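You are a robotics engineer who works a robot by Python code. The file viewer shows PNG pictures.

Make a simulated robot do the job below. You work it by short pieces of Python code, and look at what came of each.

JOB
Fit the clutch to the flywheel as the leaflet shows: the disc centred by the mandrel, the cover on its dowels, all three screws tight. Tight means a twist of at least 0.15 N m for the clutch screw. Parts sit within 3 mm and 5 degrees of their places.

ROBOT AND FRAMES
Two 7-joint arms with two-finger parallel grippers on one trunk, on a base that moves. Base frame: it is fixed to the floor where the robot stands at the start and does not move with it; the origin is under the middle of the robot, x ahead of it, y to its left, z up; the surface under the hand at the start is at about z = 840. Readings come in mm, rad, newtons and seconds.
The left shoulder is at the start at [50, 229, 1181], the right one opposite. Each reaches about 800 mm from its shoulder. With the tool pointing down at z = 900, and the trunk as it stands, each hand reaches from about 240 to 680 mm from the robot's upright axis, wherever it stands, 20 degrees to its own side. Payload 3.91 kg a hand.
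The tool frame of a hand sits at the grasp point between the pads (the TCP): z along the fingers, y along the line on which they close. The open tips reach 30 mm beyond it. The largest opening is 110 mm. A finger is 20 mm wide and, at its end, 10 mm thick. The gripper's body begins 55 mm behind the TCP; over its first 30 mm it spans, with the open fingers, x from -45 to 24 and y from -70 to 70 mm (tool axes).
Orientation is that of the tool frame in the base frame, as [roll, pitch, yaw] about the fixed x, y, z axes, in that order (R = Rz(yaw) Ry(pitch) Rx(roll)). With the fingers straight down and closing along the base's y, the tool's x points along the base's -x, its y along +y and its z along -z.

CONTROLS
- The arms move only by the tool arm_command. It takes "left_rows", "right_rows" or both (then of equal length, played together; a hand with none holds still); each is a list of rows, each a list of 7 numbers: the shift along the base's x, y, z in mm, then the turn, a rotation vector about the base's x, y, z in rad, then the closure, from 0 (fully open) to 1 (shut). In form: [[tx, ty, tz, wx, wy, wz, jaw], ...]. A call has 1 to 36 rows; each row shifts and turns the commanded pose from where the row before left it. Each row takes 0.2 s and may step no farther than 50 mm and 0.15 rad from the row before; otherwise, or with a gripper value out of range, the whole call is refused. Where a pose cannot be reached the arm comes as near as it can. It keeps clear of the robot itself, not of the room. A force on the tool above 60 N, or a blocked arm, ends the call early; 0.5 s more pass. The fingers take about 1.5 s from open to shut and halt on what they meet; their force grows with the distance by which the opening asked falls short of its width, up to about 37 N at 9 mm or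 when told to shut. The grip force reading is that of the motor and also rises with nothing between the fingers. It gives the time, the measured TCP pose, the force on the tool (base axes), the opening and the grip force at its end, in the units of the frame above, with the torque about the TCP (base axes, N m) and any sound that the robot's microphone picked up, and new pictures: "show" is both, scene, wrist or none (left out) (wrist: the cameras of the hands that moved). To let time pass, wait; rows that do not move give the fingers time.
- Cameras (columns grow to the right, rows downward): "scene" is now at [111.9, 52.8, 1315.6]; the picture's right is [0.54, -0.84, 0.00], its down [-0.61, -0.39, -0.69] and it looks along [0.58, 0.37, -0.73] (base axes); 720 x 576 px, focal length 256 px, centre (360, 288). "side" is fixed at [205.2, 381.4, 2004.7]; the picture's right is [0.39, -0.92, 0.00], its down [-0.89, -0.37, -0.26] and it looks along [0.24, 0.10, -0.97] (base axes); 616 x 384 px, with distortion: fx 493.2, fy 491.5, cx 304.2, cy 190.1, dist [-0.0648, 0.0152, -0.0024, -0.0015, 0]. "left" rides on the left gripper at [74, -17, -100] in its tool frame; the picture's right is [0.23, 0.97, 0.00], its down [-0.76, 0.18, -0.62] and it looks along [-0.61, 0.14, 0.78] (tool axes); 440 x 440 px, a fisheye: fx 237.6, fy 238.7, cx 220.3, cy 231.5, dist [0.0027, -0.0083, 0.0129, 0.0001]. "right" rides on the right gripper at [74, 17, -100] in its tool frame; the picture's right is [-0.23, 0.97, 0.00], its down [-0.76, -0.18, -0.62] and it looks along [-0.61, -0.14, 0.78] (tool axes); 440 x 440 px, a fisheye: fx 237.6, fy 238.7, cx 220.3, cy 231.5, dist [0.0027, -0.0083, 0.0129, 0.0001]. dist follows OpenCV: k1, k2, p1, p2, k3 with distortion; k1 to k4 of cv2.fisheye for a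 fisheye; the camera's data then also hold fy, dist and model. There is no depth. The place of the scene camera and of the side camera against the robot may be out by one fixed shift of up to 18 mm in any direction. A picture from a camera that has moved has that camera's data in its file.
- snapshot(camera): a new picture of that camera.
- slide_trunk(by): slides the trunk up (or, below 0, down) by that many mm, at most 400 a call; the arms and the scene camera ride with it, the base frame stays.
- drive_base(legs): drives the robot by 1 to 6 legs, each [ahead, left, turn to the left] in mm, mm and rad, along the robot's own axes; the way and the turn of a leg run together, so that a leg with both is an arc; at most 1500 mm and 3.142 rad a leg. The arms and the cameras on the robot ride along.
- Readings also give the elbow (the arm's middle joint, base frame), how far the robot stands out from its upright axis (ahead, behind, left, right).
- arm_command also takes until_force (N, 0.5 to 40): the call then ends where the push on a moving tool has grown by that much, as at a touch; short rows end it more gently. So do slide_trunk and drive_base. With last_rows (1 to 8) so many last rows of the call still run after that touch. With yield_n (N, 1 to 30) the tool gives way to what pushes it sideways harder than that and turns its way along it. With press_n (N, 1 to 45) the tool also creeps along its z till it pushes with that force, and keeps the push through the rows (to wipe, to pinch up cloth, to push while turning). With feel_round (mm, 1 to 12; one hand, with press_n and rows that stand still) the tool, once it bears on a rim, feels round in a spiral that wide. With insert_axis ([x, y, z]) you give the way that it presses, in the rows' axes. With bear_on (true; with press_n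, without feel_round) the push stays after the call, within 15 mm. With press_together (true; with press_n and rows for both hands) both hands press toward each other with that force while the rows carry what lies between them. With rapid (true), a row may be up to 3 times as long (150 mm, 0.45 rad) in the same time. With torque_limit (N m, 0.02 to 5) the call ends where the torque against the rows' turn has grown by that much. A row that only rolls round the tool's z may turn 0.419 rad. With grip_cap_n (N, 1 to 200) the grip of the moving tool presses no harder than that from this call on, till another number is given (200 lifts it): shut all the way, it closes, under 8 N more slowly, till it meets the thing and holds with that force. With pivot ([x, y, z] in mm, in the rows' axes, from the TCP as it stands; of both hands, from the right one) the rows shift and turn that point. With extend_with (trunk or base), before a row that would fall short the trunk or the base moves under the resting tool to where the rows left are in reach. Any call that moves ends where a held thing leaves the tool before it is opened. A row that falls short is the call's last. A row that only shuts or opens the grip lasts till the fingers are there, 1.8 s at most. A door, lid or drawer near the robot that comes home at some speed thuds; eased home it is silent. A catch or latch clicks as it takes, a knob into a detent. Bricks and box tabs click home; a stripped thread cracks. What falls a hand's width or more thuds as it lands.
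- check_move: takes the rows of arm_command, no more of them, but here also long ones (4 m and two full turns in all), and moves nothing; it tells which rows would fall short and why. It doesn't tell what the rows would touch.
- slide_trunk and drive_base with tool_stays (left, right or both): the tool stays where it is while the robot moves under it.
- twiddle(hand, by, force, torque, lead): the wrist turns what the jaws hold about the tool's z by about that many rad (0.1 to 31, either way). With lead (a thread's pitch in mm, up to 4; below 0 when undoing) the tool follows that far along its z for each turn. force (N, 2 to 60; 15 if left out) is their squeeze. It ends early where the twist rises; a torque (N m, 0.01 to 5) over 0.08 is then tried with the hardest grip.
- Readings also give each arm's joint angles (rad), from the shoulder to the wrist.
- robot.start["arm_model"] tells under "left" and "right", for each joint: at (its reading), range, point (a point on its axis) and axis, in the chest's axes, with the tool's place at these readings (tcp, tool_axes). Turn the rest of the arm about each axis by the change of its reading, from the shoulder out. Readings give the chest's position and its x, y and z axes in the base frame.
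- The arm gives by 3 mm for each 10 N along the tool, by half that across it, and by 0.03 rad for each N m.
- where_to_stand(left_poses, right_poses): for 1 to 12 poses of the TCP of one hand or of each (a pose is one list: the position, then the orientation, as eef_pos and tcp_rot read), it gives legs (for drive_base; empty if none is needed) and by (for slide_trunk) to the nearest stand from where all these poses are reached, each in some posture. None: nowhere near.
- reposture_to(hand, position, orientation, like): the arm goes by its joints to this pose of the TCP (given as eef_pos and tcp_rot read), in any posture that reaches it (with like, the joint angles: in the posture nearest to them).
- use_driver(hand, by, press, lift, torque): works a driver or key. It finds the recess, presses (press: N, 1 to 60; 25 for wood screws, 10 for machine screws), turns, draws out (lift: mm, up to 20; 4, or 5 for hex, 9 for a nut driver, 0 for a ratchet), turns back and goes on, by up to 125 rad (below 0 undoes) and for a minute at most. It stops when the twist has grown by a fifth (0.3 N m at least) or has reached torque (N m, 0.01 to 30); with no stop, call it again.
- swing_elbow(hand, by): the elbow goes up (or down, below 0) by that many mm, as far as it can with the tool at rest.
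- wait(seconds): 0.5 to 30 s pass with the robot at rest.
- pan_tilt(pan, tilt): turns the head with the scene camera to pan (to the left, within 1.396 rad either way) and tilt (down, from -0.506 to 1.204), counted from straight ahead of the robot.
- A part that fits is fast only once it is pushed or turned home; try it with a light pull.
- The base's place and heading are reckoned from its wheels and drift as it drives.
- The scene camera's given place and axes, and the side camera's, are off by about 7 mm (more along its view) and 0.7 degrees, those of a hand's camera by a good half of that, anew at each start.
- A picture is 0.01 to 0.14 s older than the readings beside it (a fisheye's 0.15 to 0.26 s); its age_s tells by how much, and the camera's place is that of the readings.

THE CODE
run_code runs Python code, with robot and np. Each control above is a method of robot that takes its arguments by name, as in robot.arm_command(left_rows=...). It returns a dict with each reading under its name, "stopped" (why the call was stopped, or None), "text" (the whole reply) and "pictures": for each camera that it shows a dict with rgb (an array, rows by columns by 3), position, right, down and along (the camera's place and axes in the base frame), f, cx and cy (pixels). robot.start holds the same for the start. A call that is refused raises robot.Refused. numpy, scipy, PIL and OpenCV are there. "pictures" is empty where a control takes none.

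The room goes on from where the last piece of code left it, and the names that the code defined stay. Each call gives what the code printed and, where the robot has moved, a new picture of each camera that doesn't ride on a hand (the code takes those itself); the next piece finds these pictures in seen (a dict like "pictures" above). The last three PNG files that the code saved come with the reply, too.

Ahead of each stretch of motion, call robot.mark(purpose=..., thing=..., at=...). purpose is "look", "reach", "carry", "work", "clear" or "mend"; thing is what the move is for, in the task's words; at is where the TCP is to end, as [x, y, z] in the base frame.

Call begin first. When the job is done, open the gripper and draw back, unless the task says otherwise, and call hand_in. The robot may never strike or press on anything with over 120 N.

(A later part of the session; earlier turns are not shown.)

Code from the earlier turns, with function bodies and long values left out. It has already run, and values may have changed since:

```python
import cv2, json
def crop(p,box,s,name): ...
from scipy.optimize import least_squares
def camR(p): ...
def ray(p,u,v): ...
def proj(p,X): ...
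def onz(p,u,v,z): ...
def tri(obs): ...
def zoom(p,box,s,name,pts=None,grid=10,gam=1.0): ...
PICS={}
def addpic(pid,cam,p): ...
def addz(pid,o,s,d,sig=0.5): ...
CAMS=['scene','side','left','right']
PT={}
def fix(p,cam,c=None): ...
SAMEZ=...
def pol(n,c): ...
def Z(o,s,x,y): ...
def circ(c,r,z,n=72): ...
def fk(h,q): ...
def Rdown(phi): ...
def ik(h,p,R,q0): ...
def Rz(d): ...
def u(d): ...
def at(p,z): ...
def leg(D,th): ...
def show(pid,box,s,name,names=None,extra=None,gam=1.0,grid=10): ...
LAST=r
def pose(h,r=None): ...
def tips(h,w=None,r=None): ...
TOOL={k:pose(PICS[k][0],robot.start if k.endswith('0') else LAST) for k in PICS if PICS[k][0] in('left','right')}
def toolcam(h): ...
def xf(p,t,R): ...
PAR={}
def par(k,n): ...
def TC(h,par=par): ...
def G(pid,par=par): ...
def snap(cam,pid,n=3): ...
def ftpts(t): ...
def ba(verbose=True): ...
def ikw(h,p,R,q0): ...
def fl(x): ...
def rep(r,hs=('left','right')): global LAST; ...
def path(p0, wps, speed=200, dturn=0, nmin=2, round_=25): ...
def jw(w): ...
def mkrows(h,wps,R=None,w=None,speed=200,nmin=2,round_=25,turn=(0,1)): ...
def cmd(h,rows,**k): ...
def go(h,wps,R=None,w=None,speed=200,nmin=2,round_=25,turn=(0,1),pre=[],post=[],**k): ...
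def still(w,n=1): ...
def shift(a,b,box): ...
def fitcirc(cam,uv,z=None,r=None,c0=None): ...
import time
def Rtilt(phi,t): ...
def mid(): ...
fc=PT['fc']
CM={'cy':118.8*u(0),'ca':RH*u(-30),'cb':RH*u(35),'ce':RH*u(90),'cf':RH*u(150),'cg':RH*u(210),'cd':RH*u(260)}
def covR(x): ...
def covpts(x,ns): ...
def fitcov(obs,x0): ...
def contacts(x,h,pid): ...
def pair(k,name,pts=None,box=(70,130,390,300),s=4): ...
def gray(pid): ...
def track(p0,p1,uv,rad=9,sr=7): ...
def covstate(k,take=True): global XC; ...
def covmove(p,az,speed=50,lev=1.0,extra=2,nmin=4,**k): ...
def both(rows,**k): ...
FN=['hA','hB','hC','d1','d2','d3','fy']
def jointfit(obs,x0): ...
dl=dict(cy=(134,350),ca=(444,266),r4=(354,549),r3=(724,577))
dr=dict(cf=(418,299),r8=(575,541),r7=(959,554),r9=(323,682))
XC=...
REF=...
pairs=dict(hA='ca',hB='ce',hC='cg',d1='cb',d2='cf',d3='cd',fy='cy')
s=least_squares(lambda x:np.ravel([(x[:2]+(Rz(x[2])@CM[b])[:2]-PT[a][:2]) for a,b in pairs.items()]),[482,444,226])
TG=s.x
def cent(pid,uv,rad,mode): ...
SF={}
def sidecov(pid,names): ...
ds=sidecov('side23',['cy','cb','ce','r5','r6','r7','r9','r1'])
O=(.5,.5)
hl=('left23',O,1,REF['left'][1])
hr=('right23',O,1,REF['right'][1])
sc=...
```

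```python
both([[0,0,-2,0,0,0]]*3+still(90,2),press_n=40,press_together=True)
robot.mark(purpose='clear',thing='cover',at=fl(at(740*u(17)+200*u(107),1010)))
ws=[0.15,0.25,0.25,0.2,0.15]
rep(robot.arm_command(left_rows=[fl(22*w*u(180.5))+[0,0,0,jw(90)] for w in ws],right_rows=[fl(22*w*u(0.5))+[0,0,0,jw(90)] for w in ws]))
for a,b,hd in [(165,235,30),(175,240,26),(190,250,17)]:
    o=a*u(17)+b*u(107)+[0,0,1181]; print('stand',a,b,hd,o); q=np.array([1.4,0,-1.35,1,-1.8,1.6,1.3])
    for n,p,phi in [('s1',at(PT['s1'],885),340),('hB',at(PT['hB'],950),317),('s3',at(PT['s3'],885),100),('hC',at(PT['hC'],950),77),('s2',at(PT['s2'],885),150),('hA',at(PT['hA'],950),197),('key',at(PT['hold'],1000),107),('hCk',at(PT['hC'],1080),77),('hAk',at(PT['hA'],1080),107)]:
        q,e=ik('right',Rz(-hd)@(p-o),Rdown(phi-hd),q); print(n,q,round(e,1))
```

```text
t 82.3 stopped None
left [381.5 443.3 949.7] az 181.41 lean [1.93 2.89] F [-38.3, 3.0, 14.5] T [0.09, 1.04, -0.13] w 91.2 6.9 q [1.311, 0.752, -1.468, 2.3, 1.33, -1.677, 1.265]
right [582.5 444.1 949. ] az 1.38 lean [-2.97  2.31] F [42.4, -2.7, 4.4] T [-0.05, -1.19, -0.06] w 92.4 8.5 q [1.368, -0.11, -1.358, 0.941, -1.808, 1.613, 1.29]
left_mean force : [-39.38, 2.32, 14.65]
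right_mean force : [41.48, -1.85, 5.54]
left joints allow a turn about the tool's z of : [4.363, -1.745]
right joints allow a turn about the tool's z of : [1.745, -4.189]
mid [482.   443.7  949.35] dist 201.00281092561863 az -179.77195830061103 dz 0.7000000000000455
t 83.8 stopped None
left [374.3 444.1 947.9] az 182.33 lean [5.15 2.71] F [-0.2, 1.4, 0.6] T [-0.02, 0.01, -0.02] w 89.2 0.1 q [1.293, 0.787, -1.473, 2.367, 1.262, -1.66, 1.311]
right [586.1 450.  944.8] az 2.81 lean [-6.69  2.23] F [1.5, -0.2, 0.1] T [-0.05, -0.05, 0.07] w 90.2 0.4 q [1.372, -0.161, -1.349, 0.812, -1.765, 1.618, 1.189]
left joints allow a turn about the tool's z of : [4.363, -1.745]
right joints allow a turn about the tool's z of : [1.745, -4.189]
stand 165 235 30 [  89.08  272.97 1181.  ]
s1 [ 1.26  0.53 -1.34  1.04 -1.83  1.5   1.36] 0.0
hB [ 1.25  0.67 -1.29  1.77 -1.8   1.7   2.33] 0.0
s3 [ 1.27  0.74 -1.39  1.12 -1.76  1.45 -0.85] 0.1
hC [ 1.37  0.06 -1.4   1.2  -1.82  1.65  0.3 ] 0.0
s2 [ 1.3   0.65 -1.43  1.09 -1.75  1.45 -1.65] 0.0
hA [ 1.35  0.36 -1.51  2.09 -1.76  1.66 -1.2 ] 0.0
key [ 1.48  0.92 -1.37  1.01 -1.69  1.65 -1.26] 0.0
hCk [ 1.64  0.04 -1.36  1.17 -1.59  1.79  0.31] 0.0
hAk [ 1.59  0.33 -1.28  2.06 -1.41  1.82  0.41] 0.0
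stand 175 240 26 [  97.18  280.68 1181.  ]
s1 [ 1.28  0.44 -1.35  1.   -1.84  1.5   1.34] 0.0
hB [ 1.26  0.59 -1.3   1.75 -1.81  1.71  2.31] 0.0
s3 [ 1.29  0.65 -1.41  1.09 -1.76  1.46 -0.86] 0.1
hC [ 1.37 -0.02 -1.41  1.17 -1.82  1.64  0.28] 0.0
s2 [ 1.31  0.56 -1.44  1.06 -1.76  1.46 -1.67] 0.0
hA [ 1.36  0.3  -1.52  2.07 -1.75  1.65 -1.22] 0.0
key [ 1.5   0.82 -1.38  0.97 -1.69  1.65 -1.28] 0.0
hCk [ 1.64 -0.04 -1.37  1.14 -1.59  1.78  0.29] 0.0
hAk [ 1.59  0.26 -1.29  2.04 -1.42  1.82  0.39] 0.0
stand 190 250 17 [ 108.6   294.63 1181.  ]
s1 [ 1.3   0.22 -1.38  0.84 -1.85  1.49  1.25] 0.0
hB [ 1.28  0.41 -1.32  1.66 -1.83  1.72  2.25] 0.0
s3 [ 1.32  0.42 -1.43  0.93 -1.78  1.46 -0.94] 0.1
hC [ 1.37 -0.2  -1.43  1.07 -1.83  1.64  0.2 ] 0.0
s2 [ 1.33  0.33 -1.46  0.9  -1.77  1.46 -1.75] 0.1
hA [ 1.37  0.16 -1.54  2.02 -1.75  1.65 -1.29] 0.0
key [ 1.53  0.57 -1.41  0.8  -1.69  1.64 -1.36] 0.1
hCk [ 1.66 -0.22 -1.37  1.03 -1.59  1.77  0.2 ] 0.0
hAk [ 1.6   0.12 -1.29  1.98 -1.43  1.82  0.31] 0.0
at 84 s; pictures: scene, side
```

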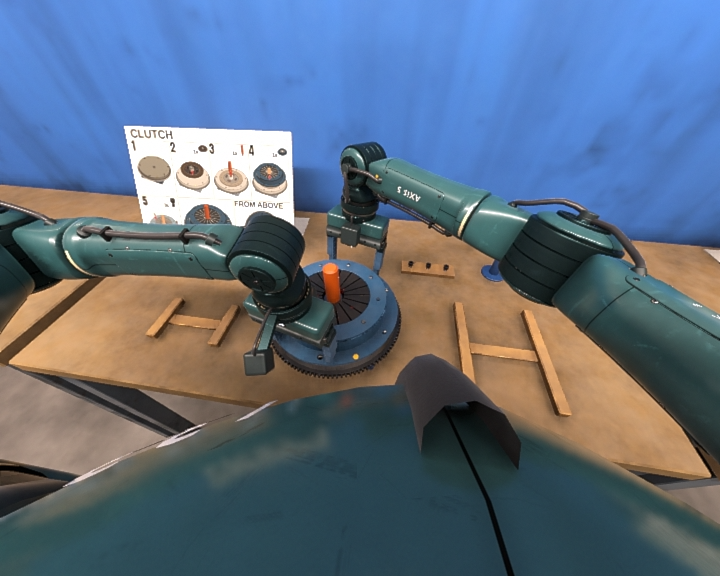

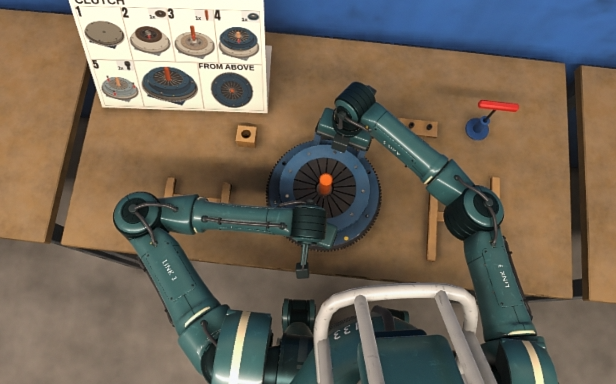

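```python
pl,_=pose('left'); pr,_=pose('right')
rl=mkrows('left',[at(pl+6*u(180),1010),at(510*u(17)+570*u(107),1070)],Rdown(190),lambda f:min(110,90+200*f),speed=160,round_=25,turn=(0.15,1))
rr=mkrows('right',[at(pr+7*u(0),1005),at(745*u(17)+165*u(107),995)],Rdown(340),lambda f:100 if f<0.3 else 24,speed=160,round_=20,turn=(0.25,1),nmin=len(rl))
rep(robot.arm_command(left_rows=rl,right_rows=rr))
robot.mark(purpose='reach',thing='first screw',at=fl(at(PT['s1'],885)))
x,y,hd=LAST['robot x, y, heading']
D_=Rz(-np.degrees(hd))@(175*u(17)+240*u(107)-[x,y,0])
rep(robot.drive_base(legs=[leg(D_,np.radians(26)-hd)],tool_stays='right')); print(LAST['robot x, y, heading'])
time.sleep(0.4)
CUR=2
for c in CAMS: snap(c,c+'25')
show('right25',(0,0,440,320),3,'a.png',FN+['s1','s2','s3','hold'])
show('scene25',(290,200,620,420),4,'b.png',FN+['s1','s2','s3','hold'])
show('side25',(255,90,535,260),5,'c.png',FN+['s1','s2','s3','hold'])
```

```text
t 86.7 stopped None
left [ 321.7  693.6 1068.3] az 189.89 lean [-0.12  0.01] F [-0.4, 0.0, 0.0] T [-0.02, -0.02, 0.02] w 110.2 0.0 q [1.4, 1.525, -1.127, 2.098, 1.703, -1.812, 0.469]
right [663.9 376.  996. ] az 339.89 lean [-0.05  0.36] F [0.5, -0.2, 0.4] T [-0.02, -0.01, 0.01] w 23.7 0.1 q [1.471, 0.03, -1.339, 0.897, -1.791, 1.681, 1.482]
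left joints allow a turn about the tool's z of : [3.491, -2.443]
right joints allow a turn about the tool's z of : [1.571, -4.363]
t 88.8 stopped None
left [ 228.7  780.  1069.1] az 199.00 lean [-0.05  0.14] F [0.1, 0.1, 0.4] T [-0.01, 0.01, 0.0] w 110.2 0.1 q [1.401, 1.525, -1.127, 2.1, 1.703, -1.812, 0.473]
right [665.5 374.3 996.3] az 339.77 lean [ 0.   -0.16] F [-0.8, -0.4, 0.4] T [0.02, 0.03, -0.02] w 23.7 0.0 q [1.417, 0.487, -1.3, 1.309, -1.756, 1.726, 1.588]
[96.7, 276.8, 0.442]
at 89 s; pictures: scene, side, a.png, b.png, c.png
```

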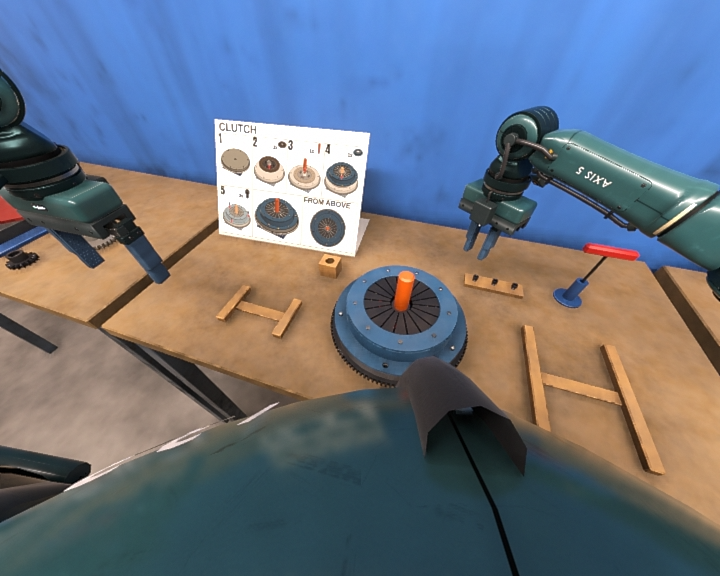

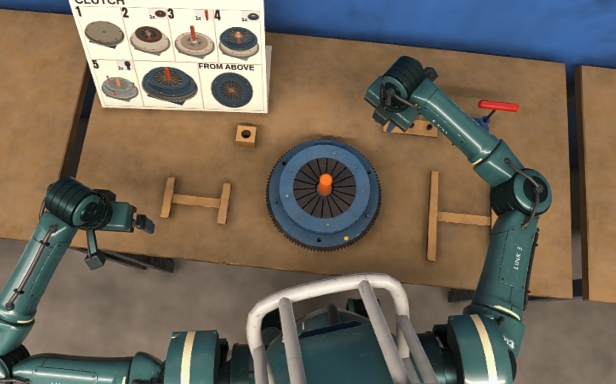

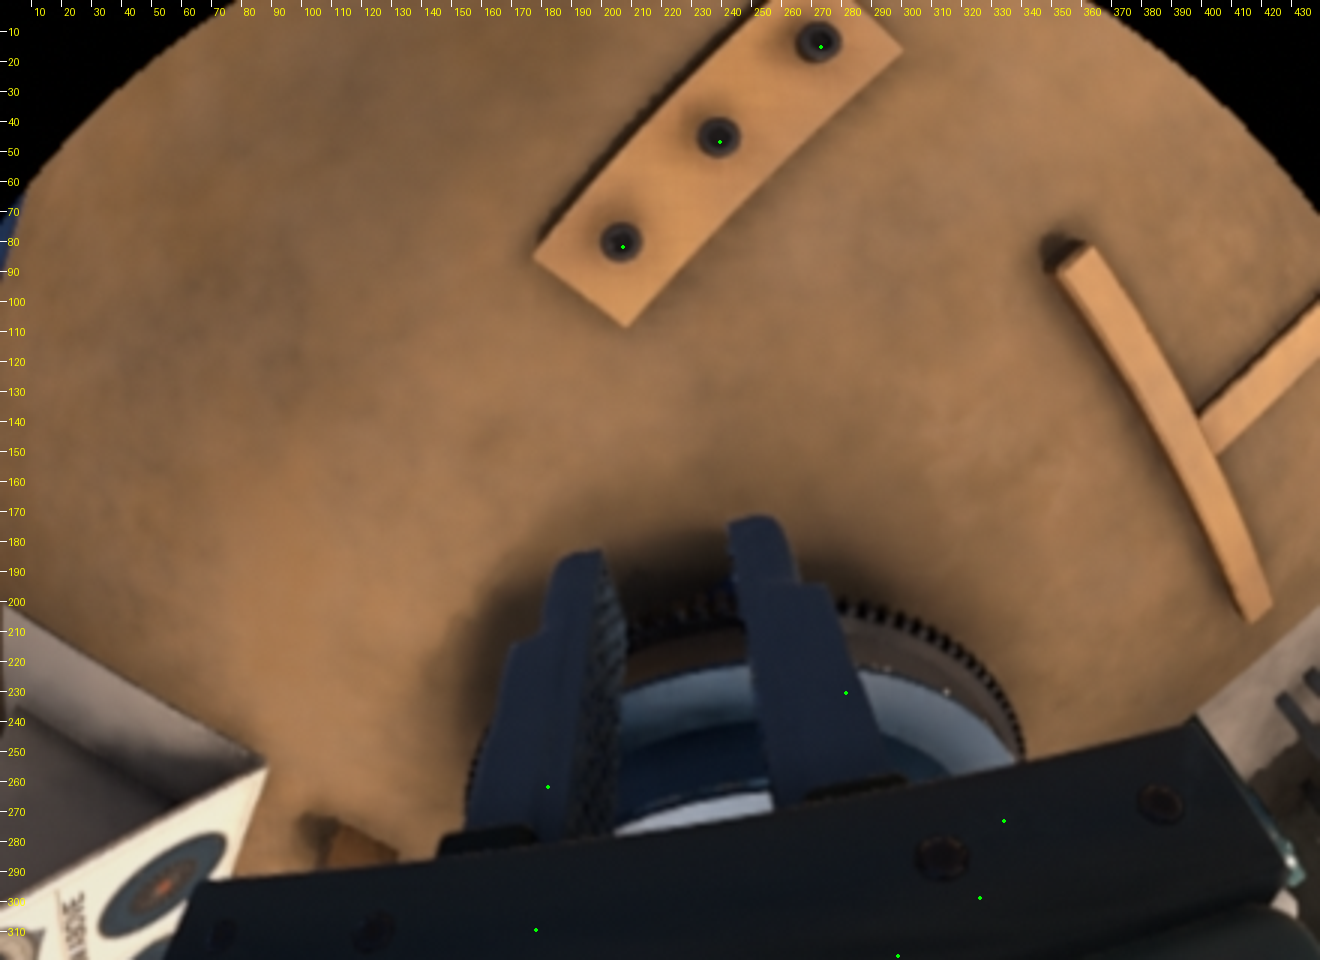

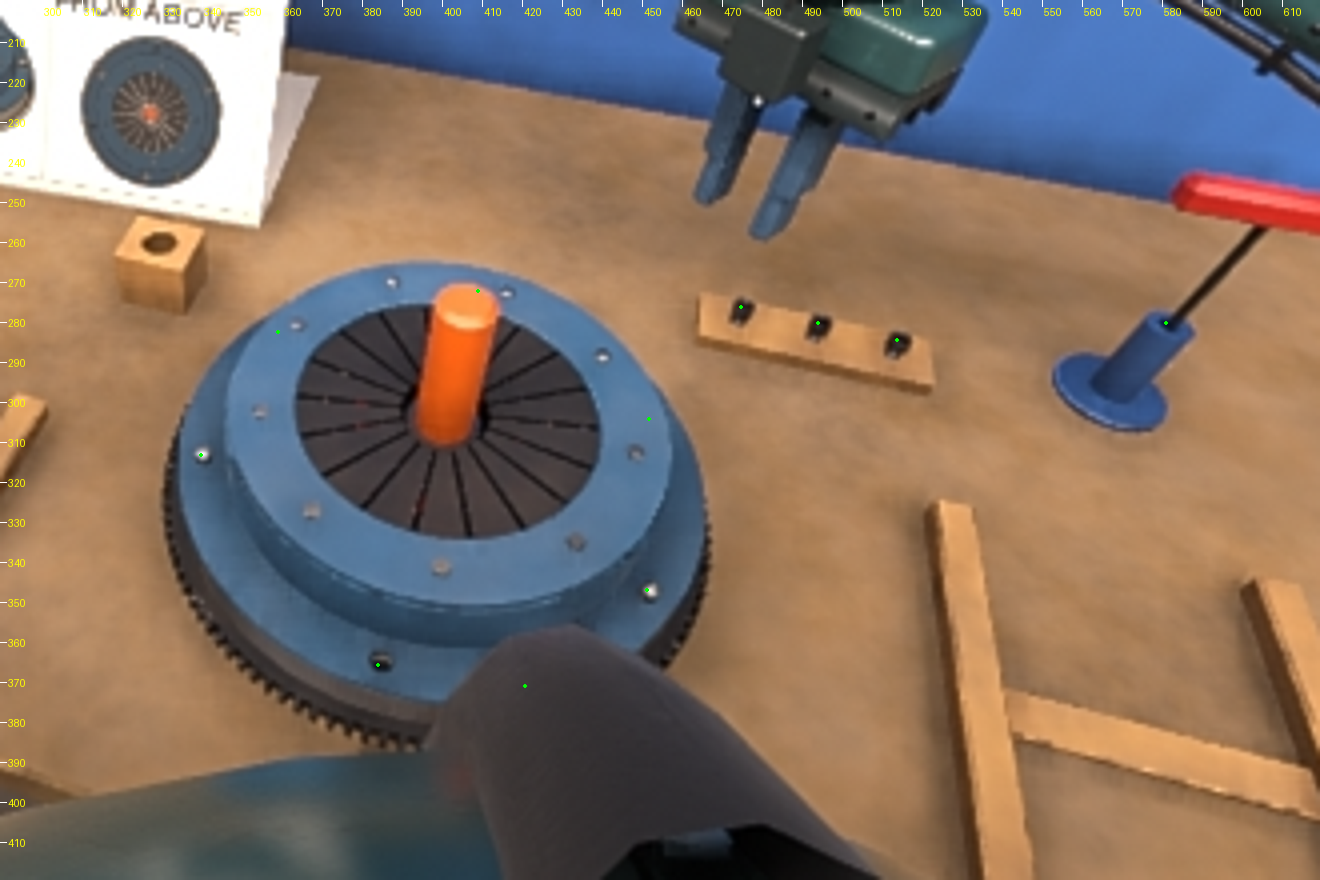

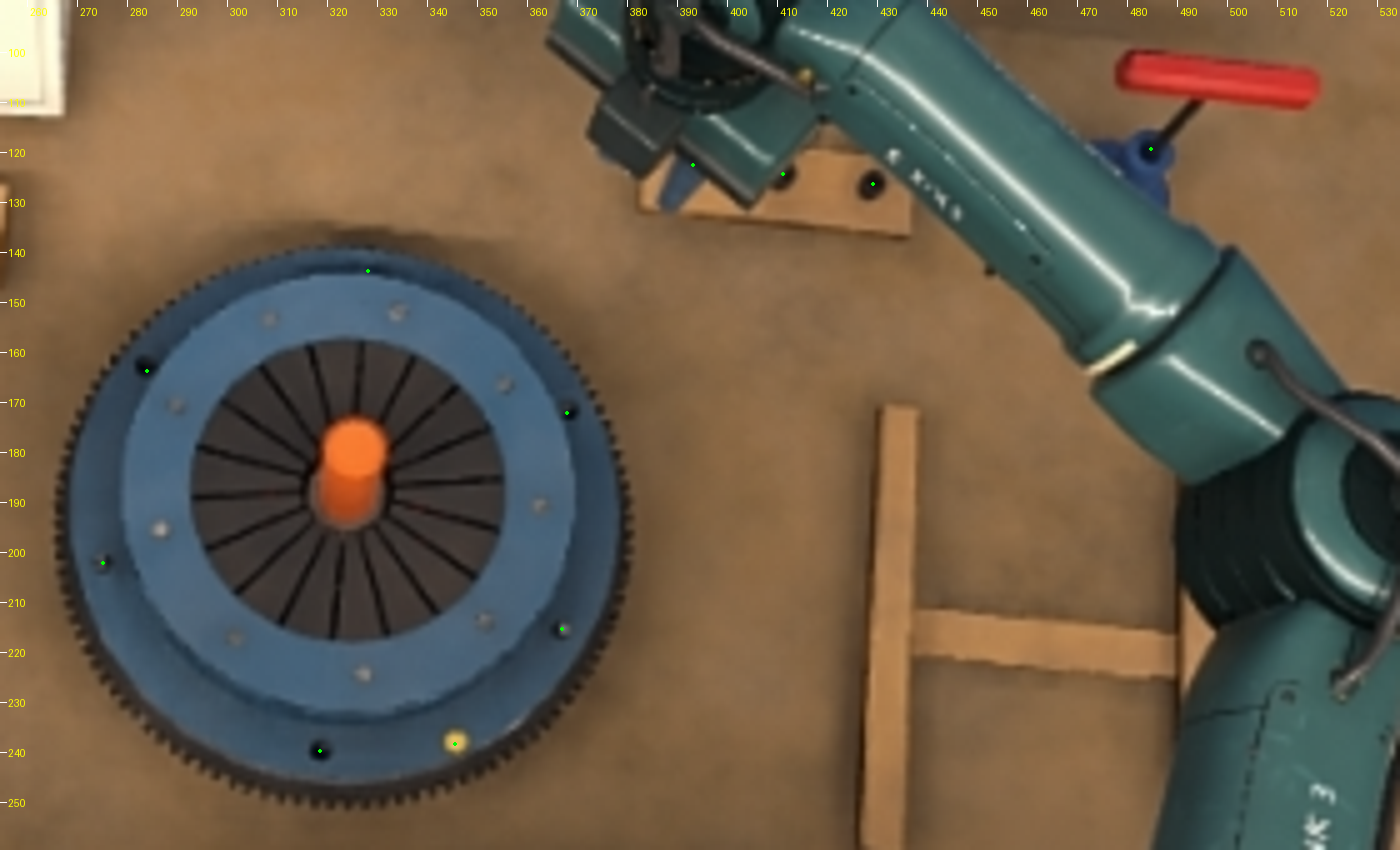

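```python
addz('side25',(255,90),5,dict(q1=(176,405),q2=(161,528),q3=(236,638),q4=(363,673),q5=(485,621),q6=(540,504),q7=(505,384),q8=(398,312),q9=(269,318),qa=(320,750),qe=(569,410),qg=(145,366),qy=(455,741)))
addz('scene25',(290,200),4,dict(q1=(296,325),q2=(259,411),q3=(312,511),q4=(442,567),q5=(576,542),q6=(636,453),q7=(602,356),q8=(507,293),q9=(392,282),qa=(381,659),d1=(650,591),d3=(202,454),s1=(742,306),s2=(820,322),s3=(899,339),hold=(1168,324)))
addz('right25',(0,0),3,dict(s1=(621,242),s2=(718,136),s3=(819,41)))
SAMEZ+=[['q%d'%i for i in range(1,10)],['qa','qe','qg','qy']]
ba(['fc','hA','hB','hC','qa','q1','s1','s2','s3','hold'])
s1=PT['s1']
go('right',[at(s1+2*u(335),925),at(s1+2*u(335),900)],Rdown(335),24,speed=120,post=still(24,2))
snap('right','right26'); snap('scene','scene26')
show('right26',(150,100,310,230),8,'a.png',['s1','s2'],extra=circ(s1,5,s1[2],12),gam=0.6)
show('scene26',(455,250,535,305),14,'b.png',['s1','s2','s3'],gam=0.7)
```

```text
c_scene [-2.42 17.35  1.54] [-1.17  0.65 -0.13]
c_side [ 3.67  4.85 13.05] [-0.37  0.03 -0.16]
c_left [-1.61 -1.23 -3.15] [ 0.14 -0.12  0.24]
c_right [-3.27  0.63  7.64] [-0.5   0.32 -0.02]
s_0 [1.37 2.39] -0.31638615193196135
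s_1 [ 1.38 -1.07] 0.04565738052723284
ft [  9.35  29.77  22.97 -63.11  24.82  45.22] rms 0.449504132748202
fc [483.39 443.69 903.6 ] [1.12 0.93 0.74] [0.3, 0.5, 0.1, 0.4, 0.3, 0.2, 0.1, 0.2]
hA [375.71 411.95 903.51] [1.07 1.12 0.73] [0.2, 0.3, 0.2, 0.1, 0.3, 0.2, 0.2, 0.1, 0.1]
hB [565.13 366.12 903.61] [1.09 0.78 0.74] [0.0, 0.3, 0.1, 0.3, 0.2, 0.3, 0.3, 0.3, 0.2]
hC [509.61 552.77 903.53] [1.25 0.89 0.74] [0.6, 0.3, 0.5, 0.2, 0.2, 0.6, 0.1, 0.4, 0.6]
hold [799.   152.46 898.28] [1.44 0.92 1.15] [0.4, 0.3, 0.3, 0.2, 0.2]
q1 [489.47 529.24 939.98] [1.68 1.3  1.77] [0.2, 0.2]
qa [375.26 412.02 910.06] [2.05 1.33 4.74] [0.0, 0.0]
s1 [723.29 353.53 860.04] [0.68 0.64 1.22] [0.2, 0.3, 0.6, 0.4, 0.3, 0.1, 0.0]
s2 [736.18 310.47 860.04] [0.69 0.67 1.22] [0.1, 0.1, 0.4, 0.4, 0.3, 0.1, 0.1]
s3 [748.35 267.51 860.05] [0.71 0.74 1.22] [0.1, 0.2, 0.3, 0.4, 0.4, 0.2, 0.0]
t 90.7 stopped None
right [724.6 352.7 898.6] az 335.02 lean [-0.2   0.26] F [0.1, -0.2, -0.5] T [0.03, 0.01, -0.02] w 23.7 0.3 q [1.3, 0.431, -1.346, 0.979, -1.831, 1.522, 1.41]
left_mean force : [0.18, 0.23, -0.02]
right_mean force : [0.13, 0.37, 0.01]
right joints allow a turn about the tool's z of : [1.571, -4.363]
at 91 s; pictures: scene, side, a.png, b.png
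```

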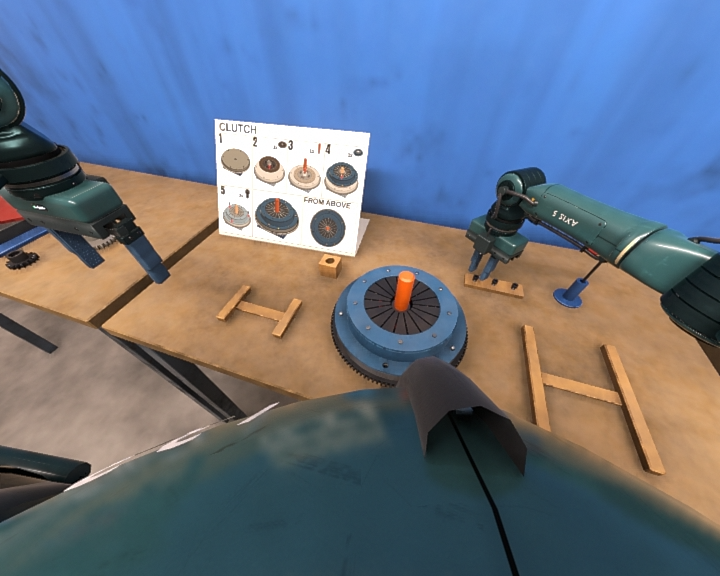

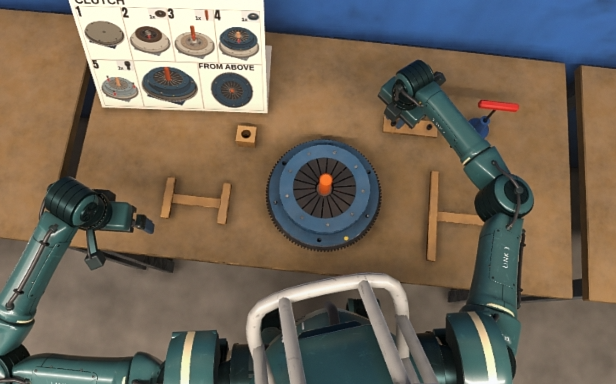

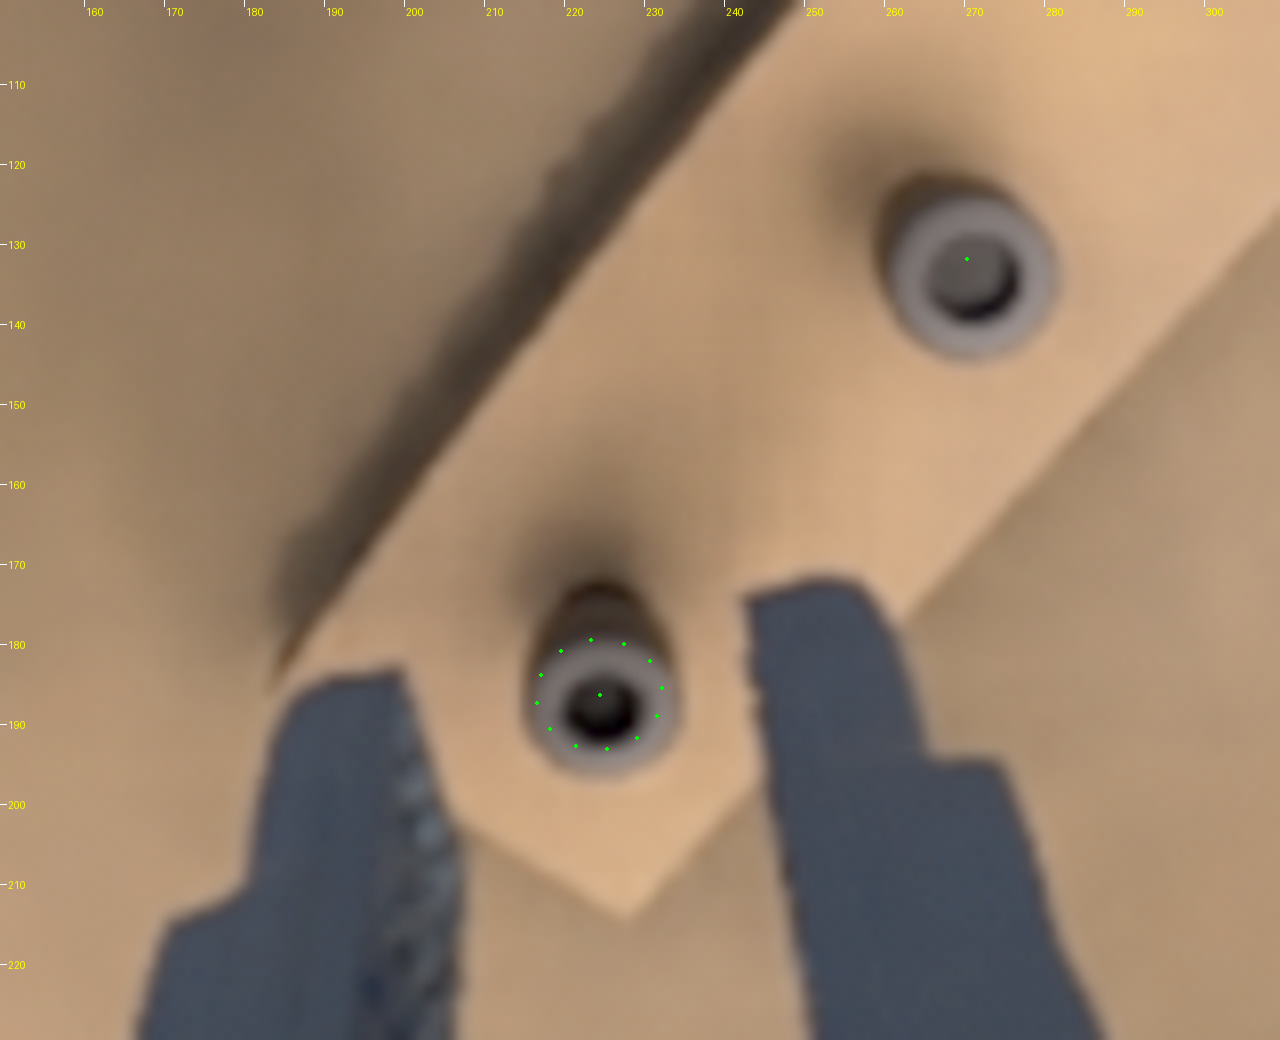

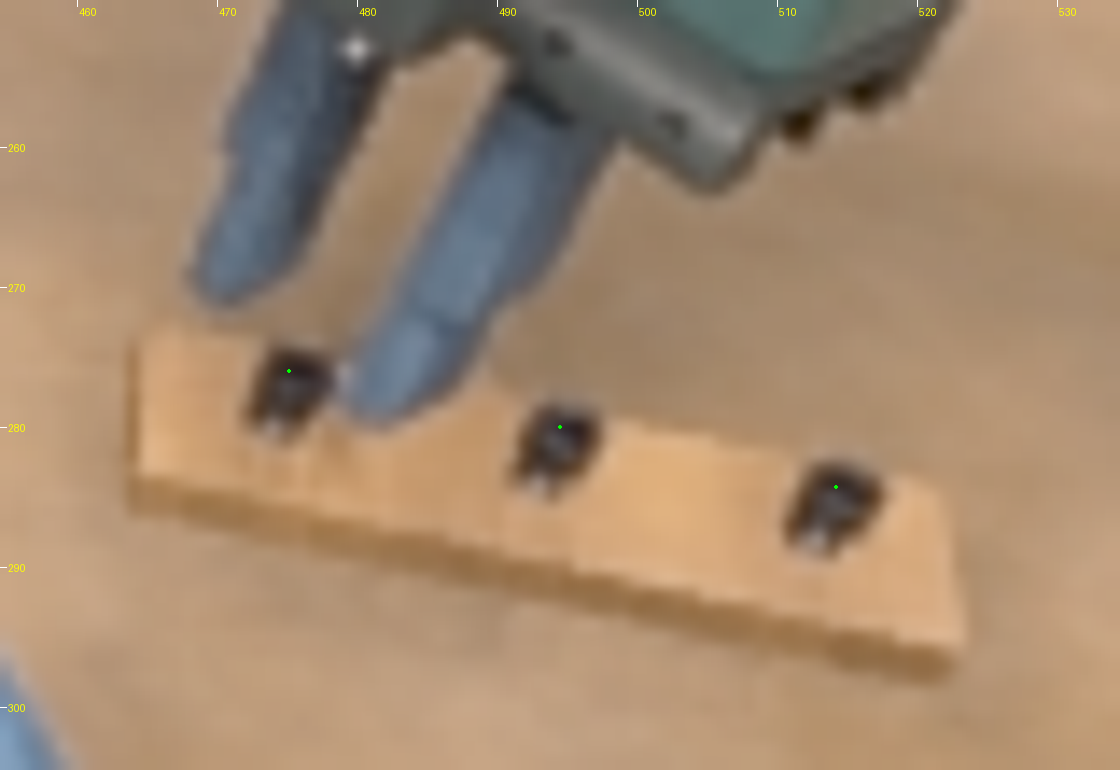

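```python
addz('right26',(150,100),8,dict(s1=(603,708),s2=(974,278),bl=(627,919)))
addz('right25',(0,0),3,dict(bl=(626,329)))
addz('scene26',(455,250),14,dict(bl=(136,473),s1=(293,372),s2=(563,428),s3=(842,489)))
ba(['hA','hB','hC','qa','q1','s1','s2','s3','bl'])
s1=PT['s1']
print(np.linalg.norm(onz(G('right26'),*Z((150,100),8,523,708),s1[2])-onz(G('right26'),*Z((150,100),8,683,708),s1[2])),PAR['n_right26'])
show('right26',(190,110,300,220),10,'a.png',extra=np.vstack([circ(s1,6.5,s1[2],16),circ(s1,6.5,s1[2]-8,16),circ(s1,4,PT['bl'][2],12)]),gam=0.5)
```

```text
c_scene [-2.52 17.66  1.63] [-1.12  0.64 -0.15]
c_side [ 3.8   4.28 13.19] [-0.4   0.03 -0.17]
c_left [-1.59 -1.3  -3.16] [ 0.12 -0.13  0.23]
c_right [-3.29  0.55  7.64] [-0.53  0.32 -0.01]
s_0 [1.41 2.45] -0.3068754887823899
s_1 [ 1.46 -1.04] 0.05458202111621451
ft [  9.35  29.77  23.02 -63.1   24.82  45.22] rms 0.4461729955467077
bl [697.21 369.88 847.33] [0.65 0.58 1.33] [0.2, 0.3, 0.3]
hA [375.76 412.06 903.53] [1.02 1.08 0.73] [0.2, 0.3, 0.2, 0.1, 0.3, 0.2, 0.3, 0.2, 0.1]
hB [565.19 366.24 903.64] [1.04 0.7  0.74] [0.1, 0.3, 0.1, 0.4, 0.2, 0.3, 0.4, 0.3, 0.2]
hC [509.64 552.89 903.56] [1.21 0.83 0.74] [0.6, 0.3, 0.5, 0.2, 0.1, 0.6, 0.1, 0.4, 0.6]
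q1 [489.49 529.33 940.07] [1.65 1.26 1.76] [0.2, 0.2]
qa [375.33 412.12 910.09] [2.02 1.3  4.72] [0.0, 0.0]
s1 [722.85 353.64 860.88] [0.49 0.46 0.99] [0.2, 0.2, 0.5, 0.4, 0.4, 0.2, 0.1, 0.0, 0.1]
s2 [735.4  310.75 860.93] [0.48 0.44 1.  ] [0.2, 0.2, 0.3, 0.3, 0.3, 0.1, 0.5, 0.3, 0.1]
s3 [747.85 267.83 860.89] [0.6  0.57 1.01] [0.1, 0.2, 0.3, 0.3, 0.5, 0.1, 0.1, 0.1]
12.70541501383197 [-0.08 -0.19 -0.08  0.   -0.   -0.  ]
at 91 s; pictures: a.png
```

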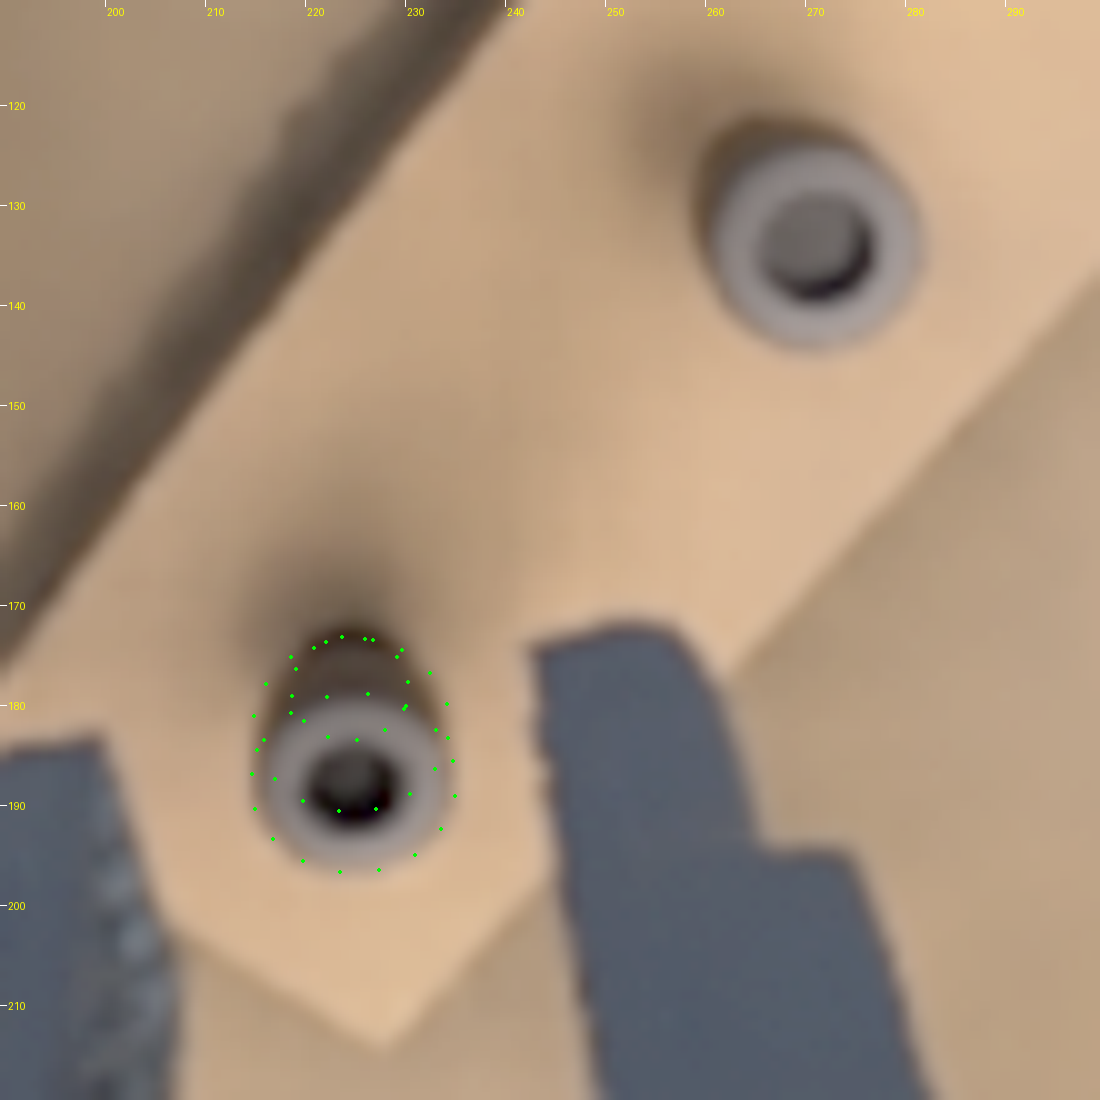

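```python
def pickscrew(s,az,name,hole,az2):
    go('right',[at(s+2*u(az),883.5)],Rdown(az),20,speed=40)
    cmd('right',still(0,2))
    p,R=pose('right'); print('screw in tool',R.T@(s-p))
    robot.mark(purpose='carry',thing=name,at=fl(at(hole+2*u(az2),945)))
    return p
hB=PT['hB']
p=pickscrew(s1,335,'first screw',hB,316.5)
snap('right','right27')
go('right',[at(p,905)],None,0,speed=40)
if LAST['stopped'] is None:
    t=hB+2*u(316.5)
    go('right',[at(p,930),at(t+40*u(316.5),985),at(t,985),at(t,956)],Rdown(316.5),0,speed=130,round_=25,post=still(0,2))
snap('right','right28')
p,R=pose('right')
show('right27',(180,150,270,230),8,'a.png',gam=0.6)
show('right28',(150,120,310,280),7,'b.png',['hB']+['q%d'%i for i in range(1,10)],extra=np.vstack([circ(hB,4.5,906.6,12),circ(p+R@[-2,0,0],6.5,p[2]-22.5,16)]),gam=0.6)
```

```text
t 91.5 stopped None
right [722.9 352.3 884.6] az 334.90 lean [ 0.1  -0.34] F [1.4, 0.5, -0.7] T [-0.01, -0.01, 0.02] w 19.7 0.1 q [1.279, 0.422, -1.356, 0.965, -1.845, 1.497, 1.41]
right joints allow a turn about the tool's z of : [1.571, -4.363]
t 92.2 stopped None
right [722.9 352.4 884.6] az 334.90 lean [ 0.1  -0.34] F [0.5, -0.1, 0.1] T [0.0, -0.04, -0.01] w 11.8 37.0 q [1.279, 0.422, -1.358, 0.965, -1.845, 1.497, 1.41]
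left_mean force : [-0.01, -0.37, 0.03]
right_mean force : [0.21, -0.11, -0.2]
right joints allow a turn about the tool's z of : [1.571, -4.363]
screw in tool [-0.67 -1.21 23.71]
t 93.5 stopped None
right [725.6 353.3 905.3] az 334.90 lean [ 0.1  -0.34] F [0.4, -0.4, 0.7] T [0.0, -0.03, -0.02] w 11.8 36.7 q [1.311, 0.433, -1.347, 0.99, -1.833, 1.536, 1.421]
right joints allow a turn about the tool's z of : [1.571, -4.363]
t 96.1 stopped None
right [564.6 362.7 956.5] az 316.86 lean [0.14 0.23] F [-0.1, 0.6, -1.2] T [0.03, 0.03, -0.02] w 11.8 37.8 q [1.274, 0.59, -1.302, 1.747, -1.799, 1.705, 2.309]
left_mean force : [0.18, -0.2, 0.47]
right_mean force : [-0.29, 0.32, -0.17]
right joints allow a turn about the tool's z of : [0.698, -5.236]
at 96 s; pictures: scene, side, a.png, b.png
```

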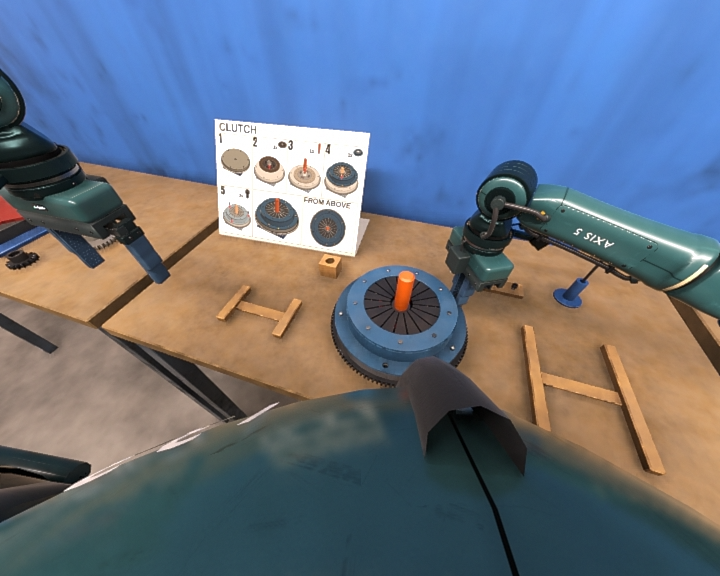

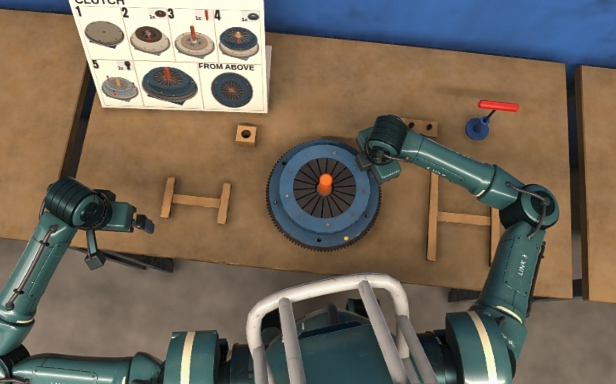

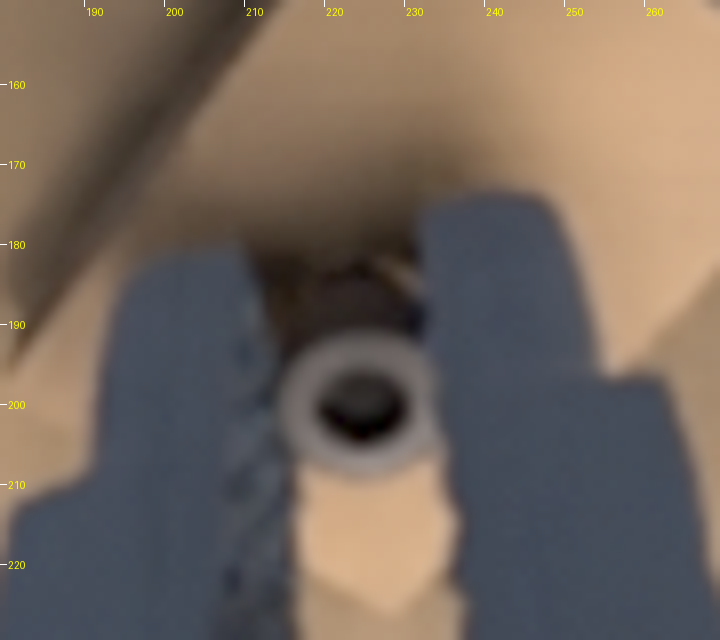

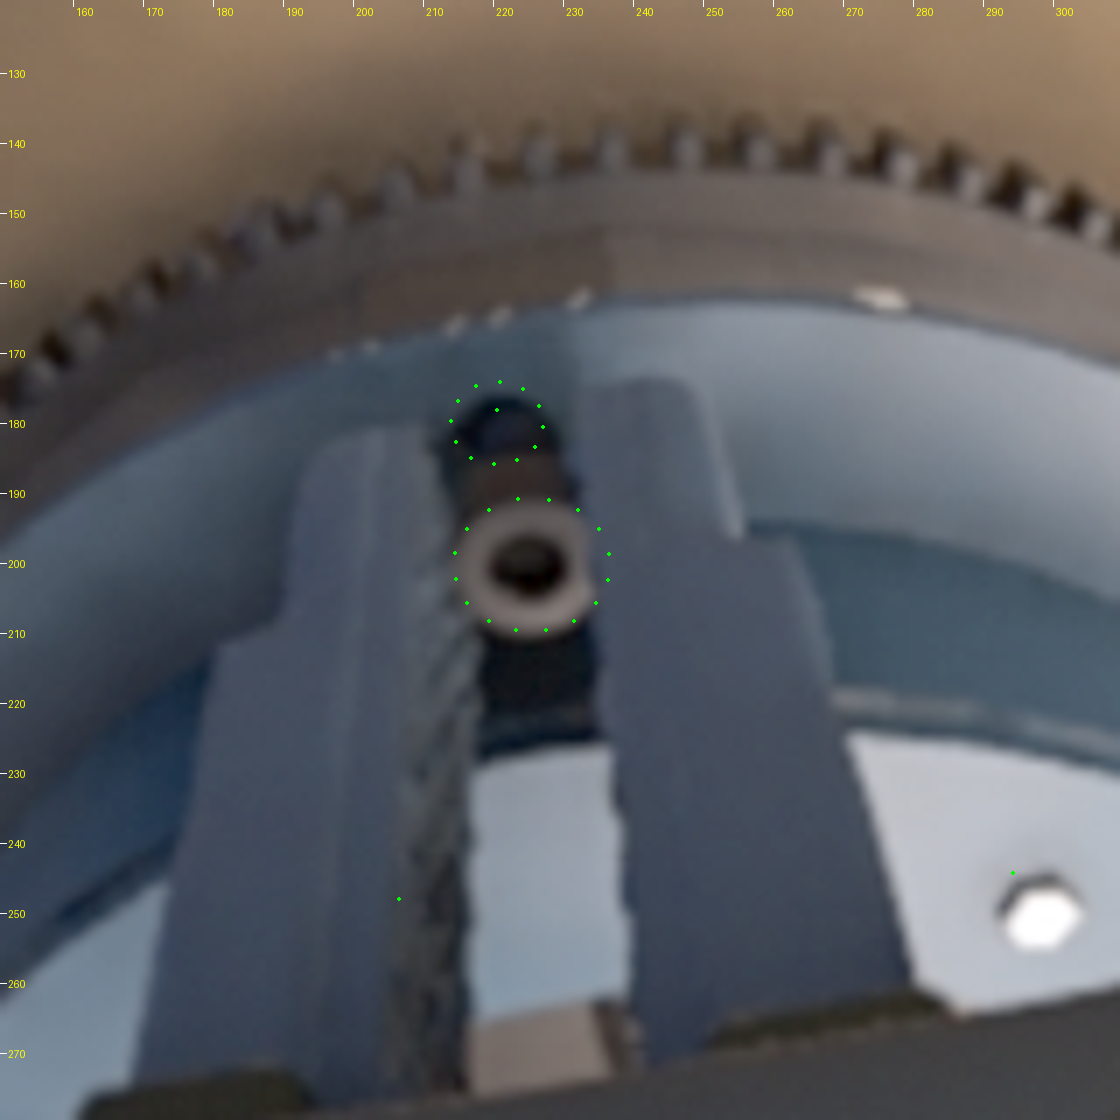

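```python
ZF=907.7
def intool(h,uv,z): return onz(TC(h),*uv,z)
def screwoff(pid,head,hole,zt):
    t,R=TOOL[pid]; s=intool('right',head,zt); H=onz(G(pid),*hole,ZF); tip=t+R@(s+[0,0,20])
    print('head in tool',s,'hole',H,'tip',tip,'off',H-tip,'in tool',R.T@(H-tip)); return H-tip
off=screwoff('right28',Z((150,120),7,529,568),Z((150,120),7,506,438),23.5)
print(onz(G('right28'),*Z((150,120),7,1042,918),ZF+34.9),PT['fc']+84.7*u(286.5),hB)
print([np.linalg.norm((onz(G('right28'),*Z((150,120),7,*a),ZF)-PT['fc'])[:2]) for a in [(700,299),(1100,343),(200,412)]])
```

```text
head in tool [-2.68 -0.3  23.5 ] hole [563.91 366.57 907.7 ] tip [562.96 364.93 913.  ] off [ 0.95  1.65 -5.3 ] in tool [-0.43 -1.83  5.31]
[504.67 363.89 942.6 ] [507.49 362.59 903.63] [565.19 366.24 903.64]
[np.float64(123.96180982788405), np.float64(125.8944209708934), np.float64(124.24329118040356)]
at 96 s; pictures: none, as the robot has not moved
```

```python
cmd('right',[[0.55,0.7,-1,0,0,0,1]]*2+[[0,0,-1.5,0,0,0,1]]*12,until_force=5)
time.sleep(0.4)
snap('right','right29')
show('right29',(180,140,310,270),8,'b.png',gam=0.55)
```

```text
t 99.1 stopped stopped in row 12 (right hand): the force on the tool changed by as much as was asked; the commanded pose now lies on the row's line, as far along as the tool got
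right [565.8 364.3 941.8] az 316.80 lean [-0.1   0.22] F [-4.0, 0.2, 0.9] T [-0.04, 0.07, 0.0] w 11.7 36.8 q [1.253, 0.585, -1.314, 1.731, -1.819, 1.682, 2.3]
right joints allow a turn about the tool's z of : [0.698, -5.236]
stopped in row 12 (right hand) : the force on the tool changed by as much as was asked; the commanded pose now lies on the row's line, as far along as the tool got
at 99 s; pictures: scene, side, b.png
```

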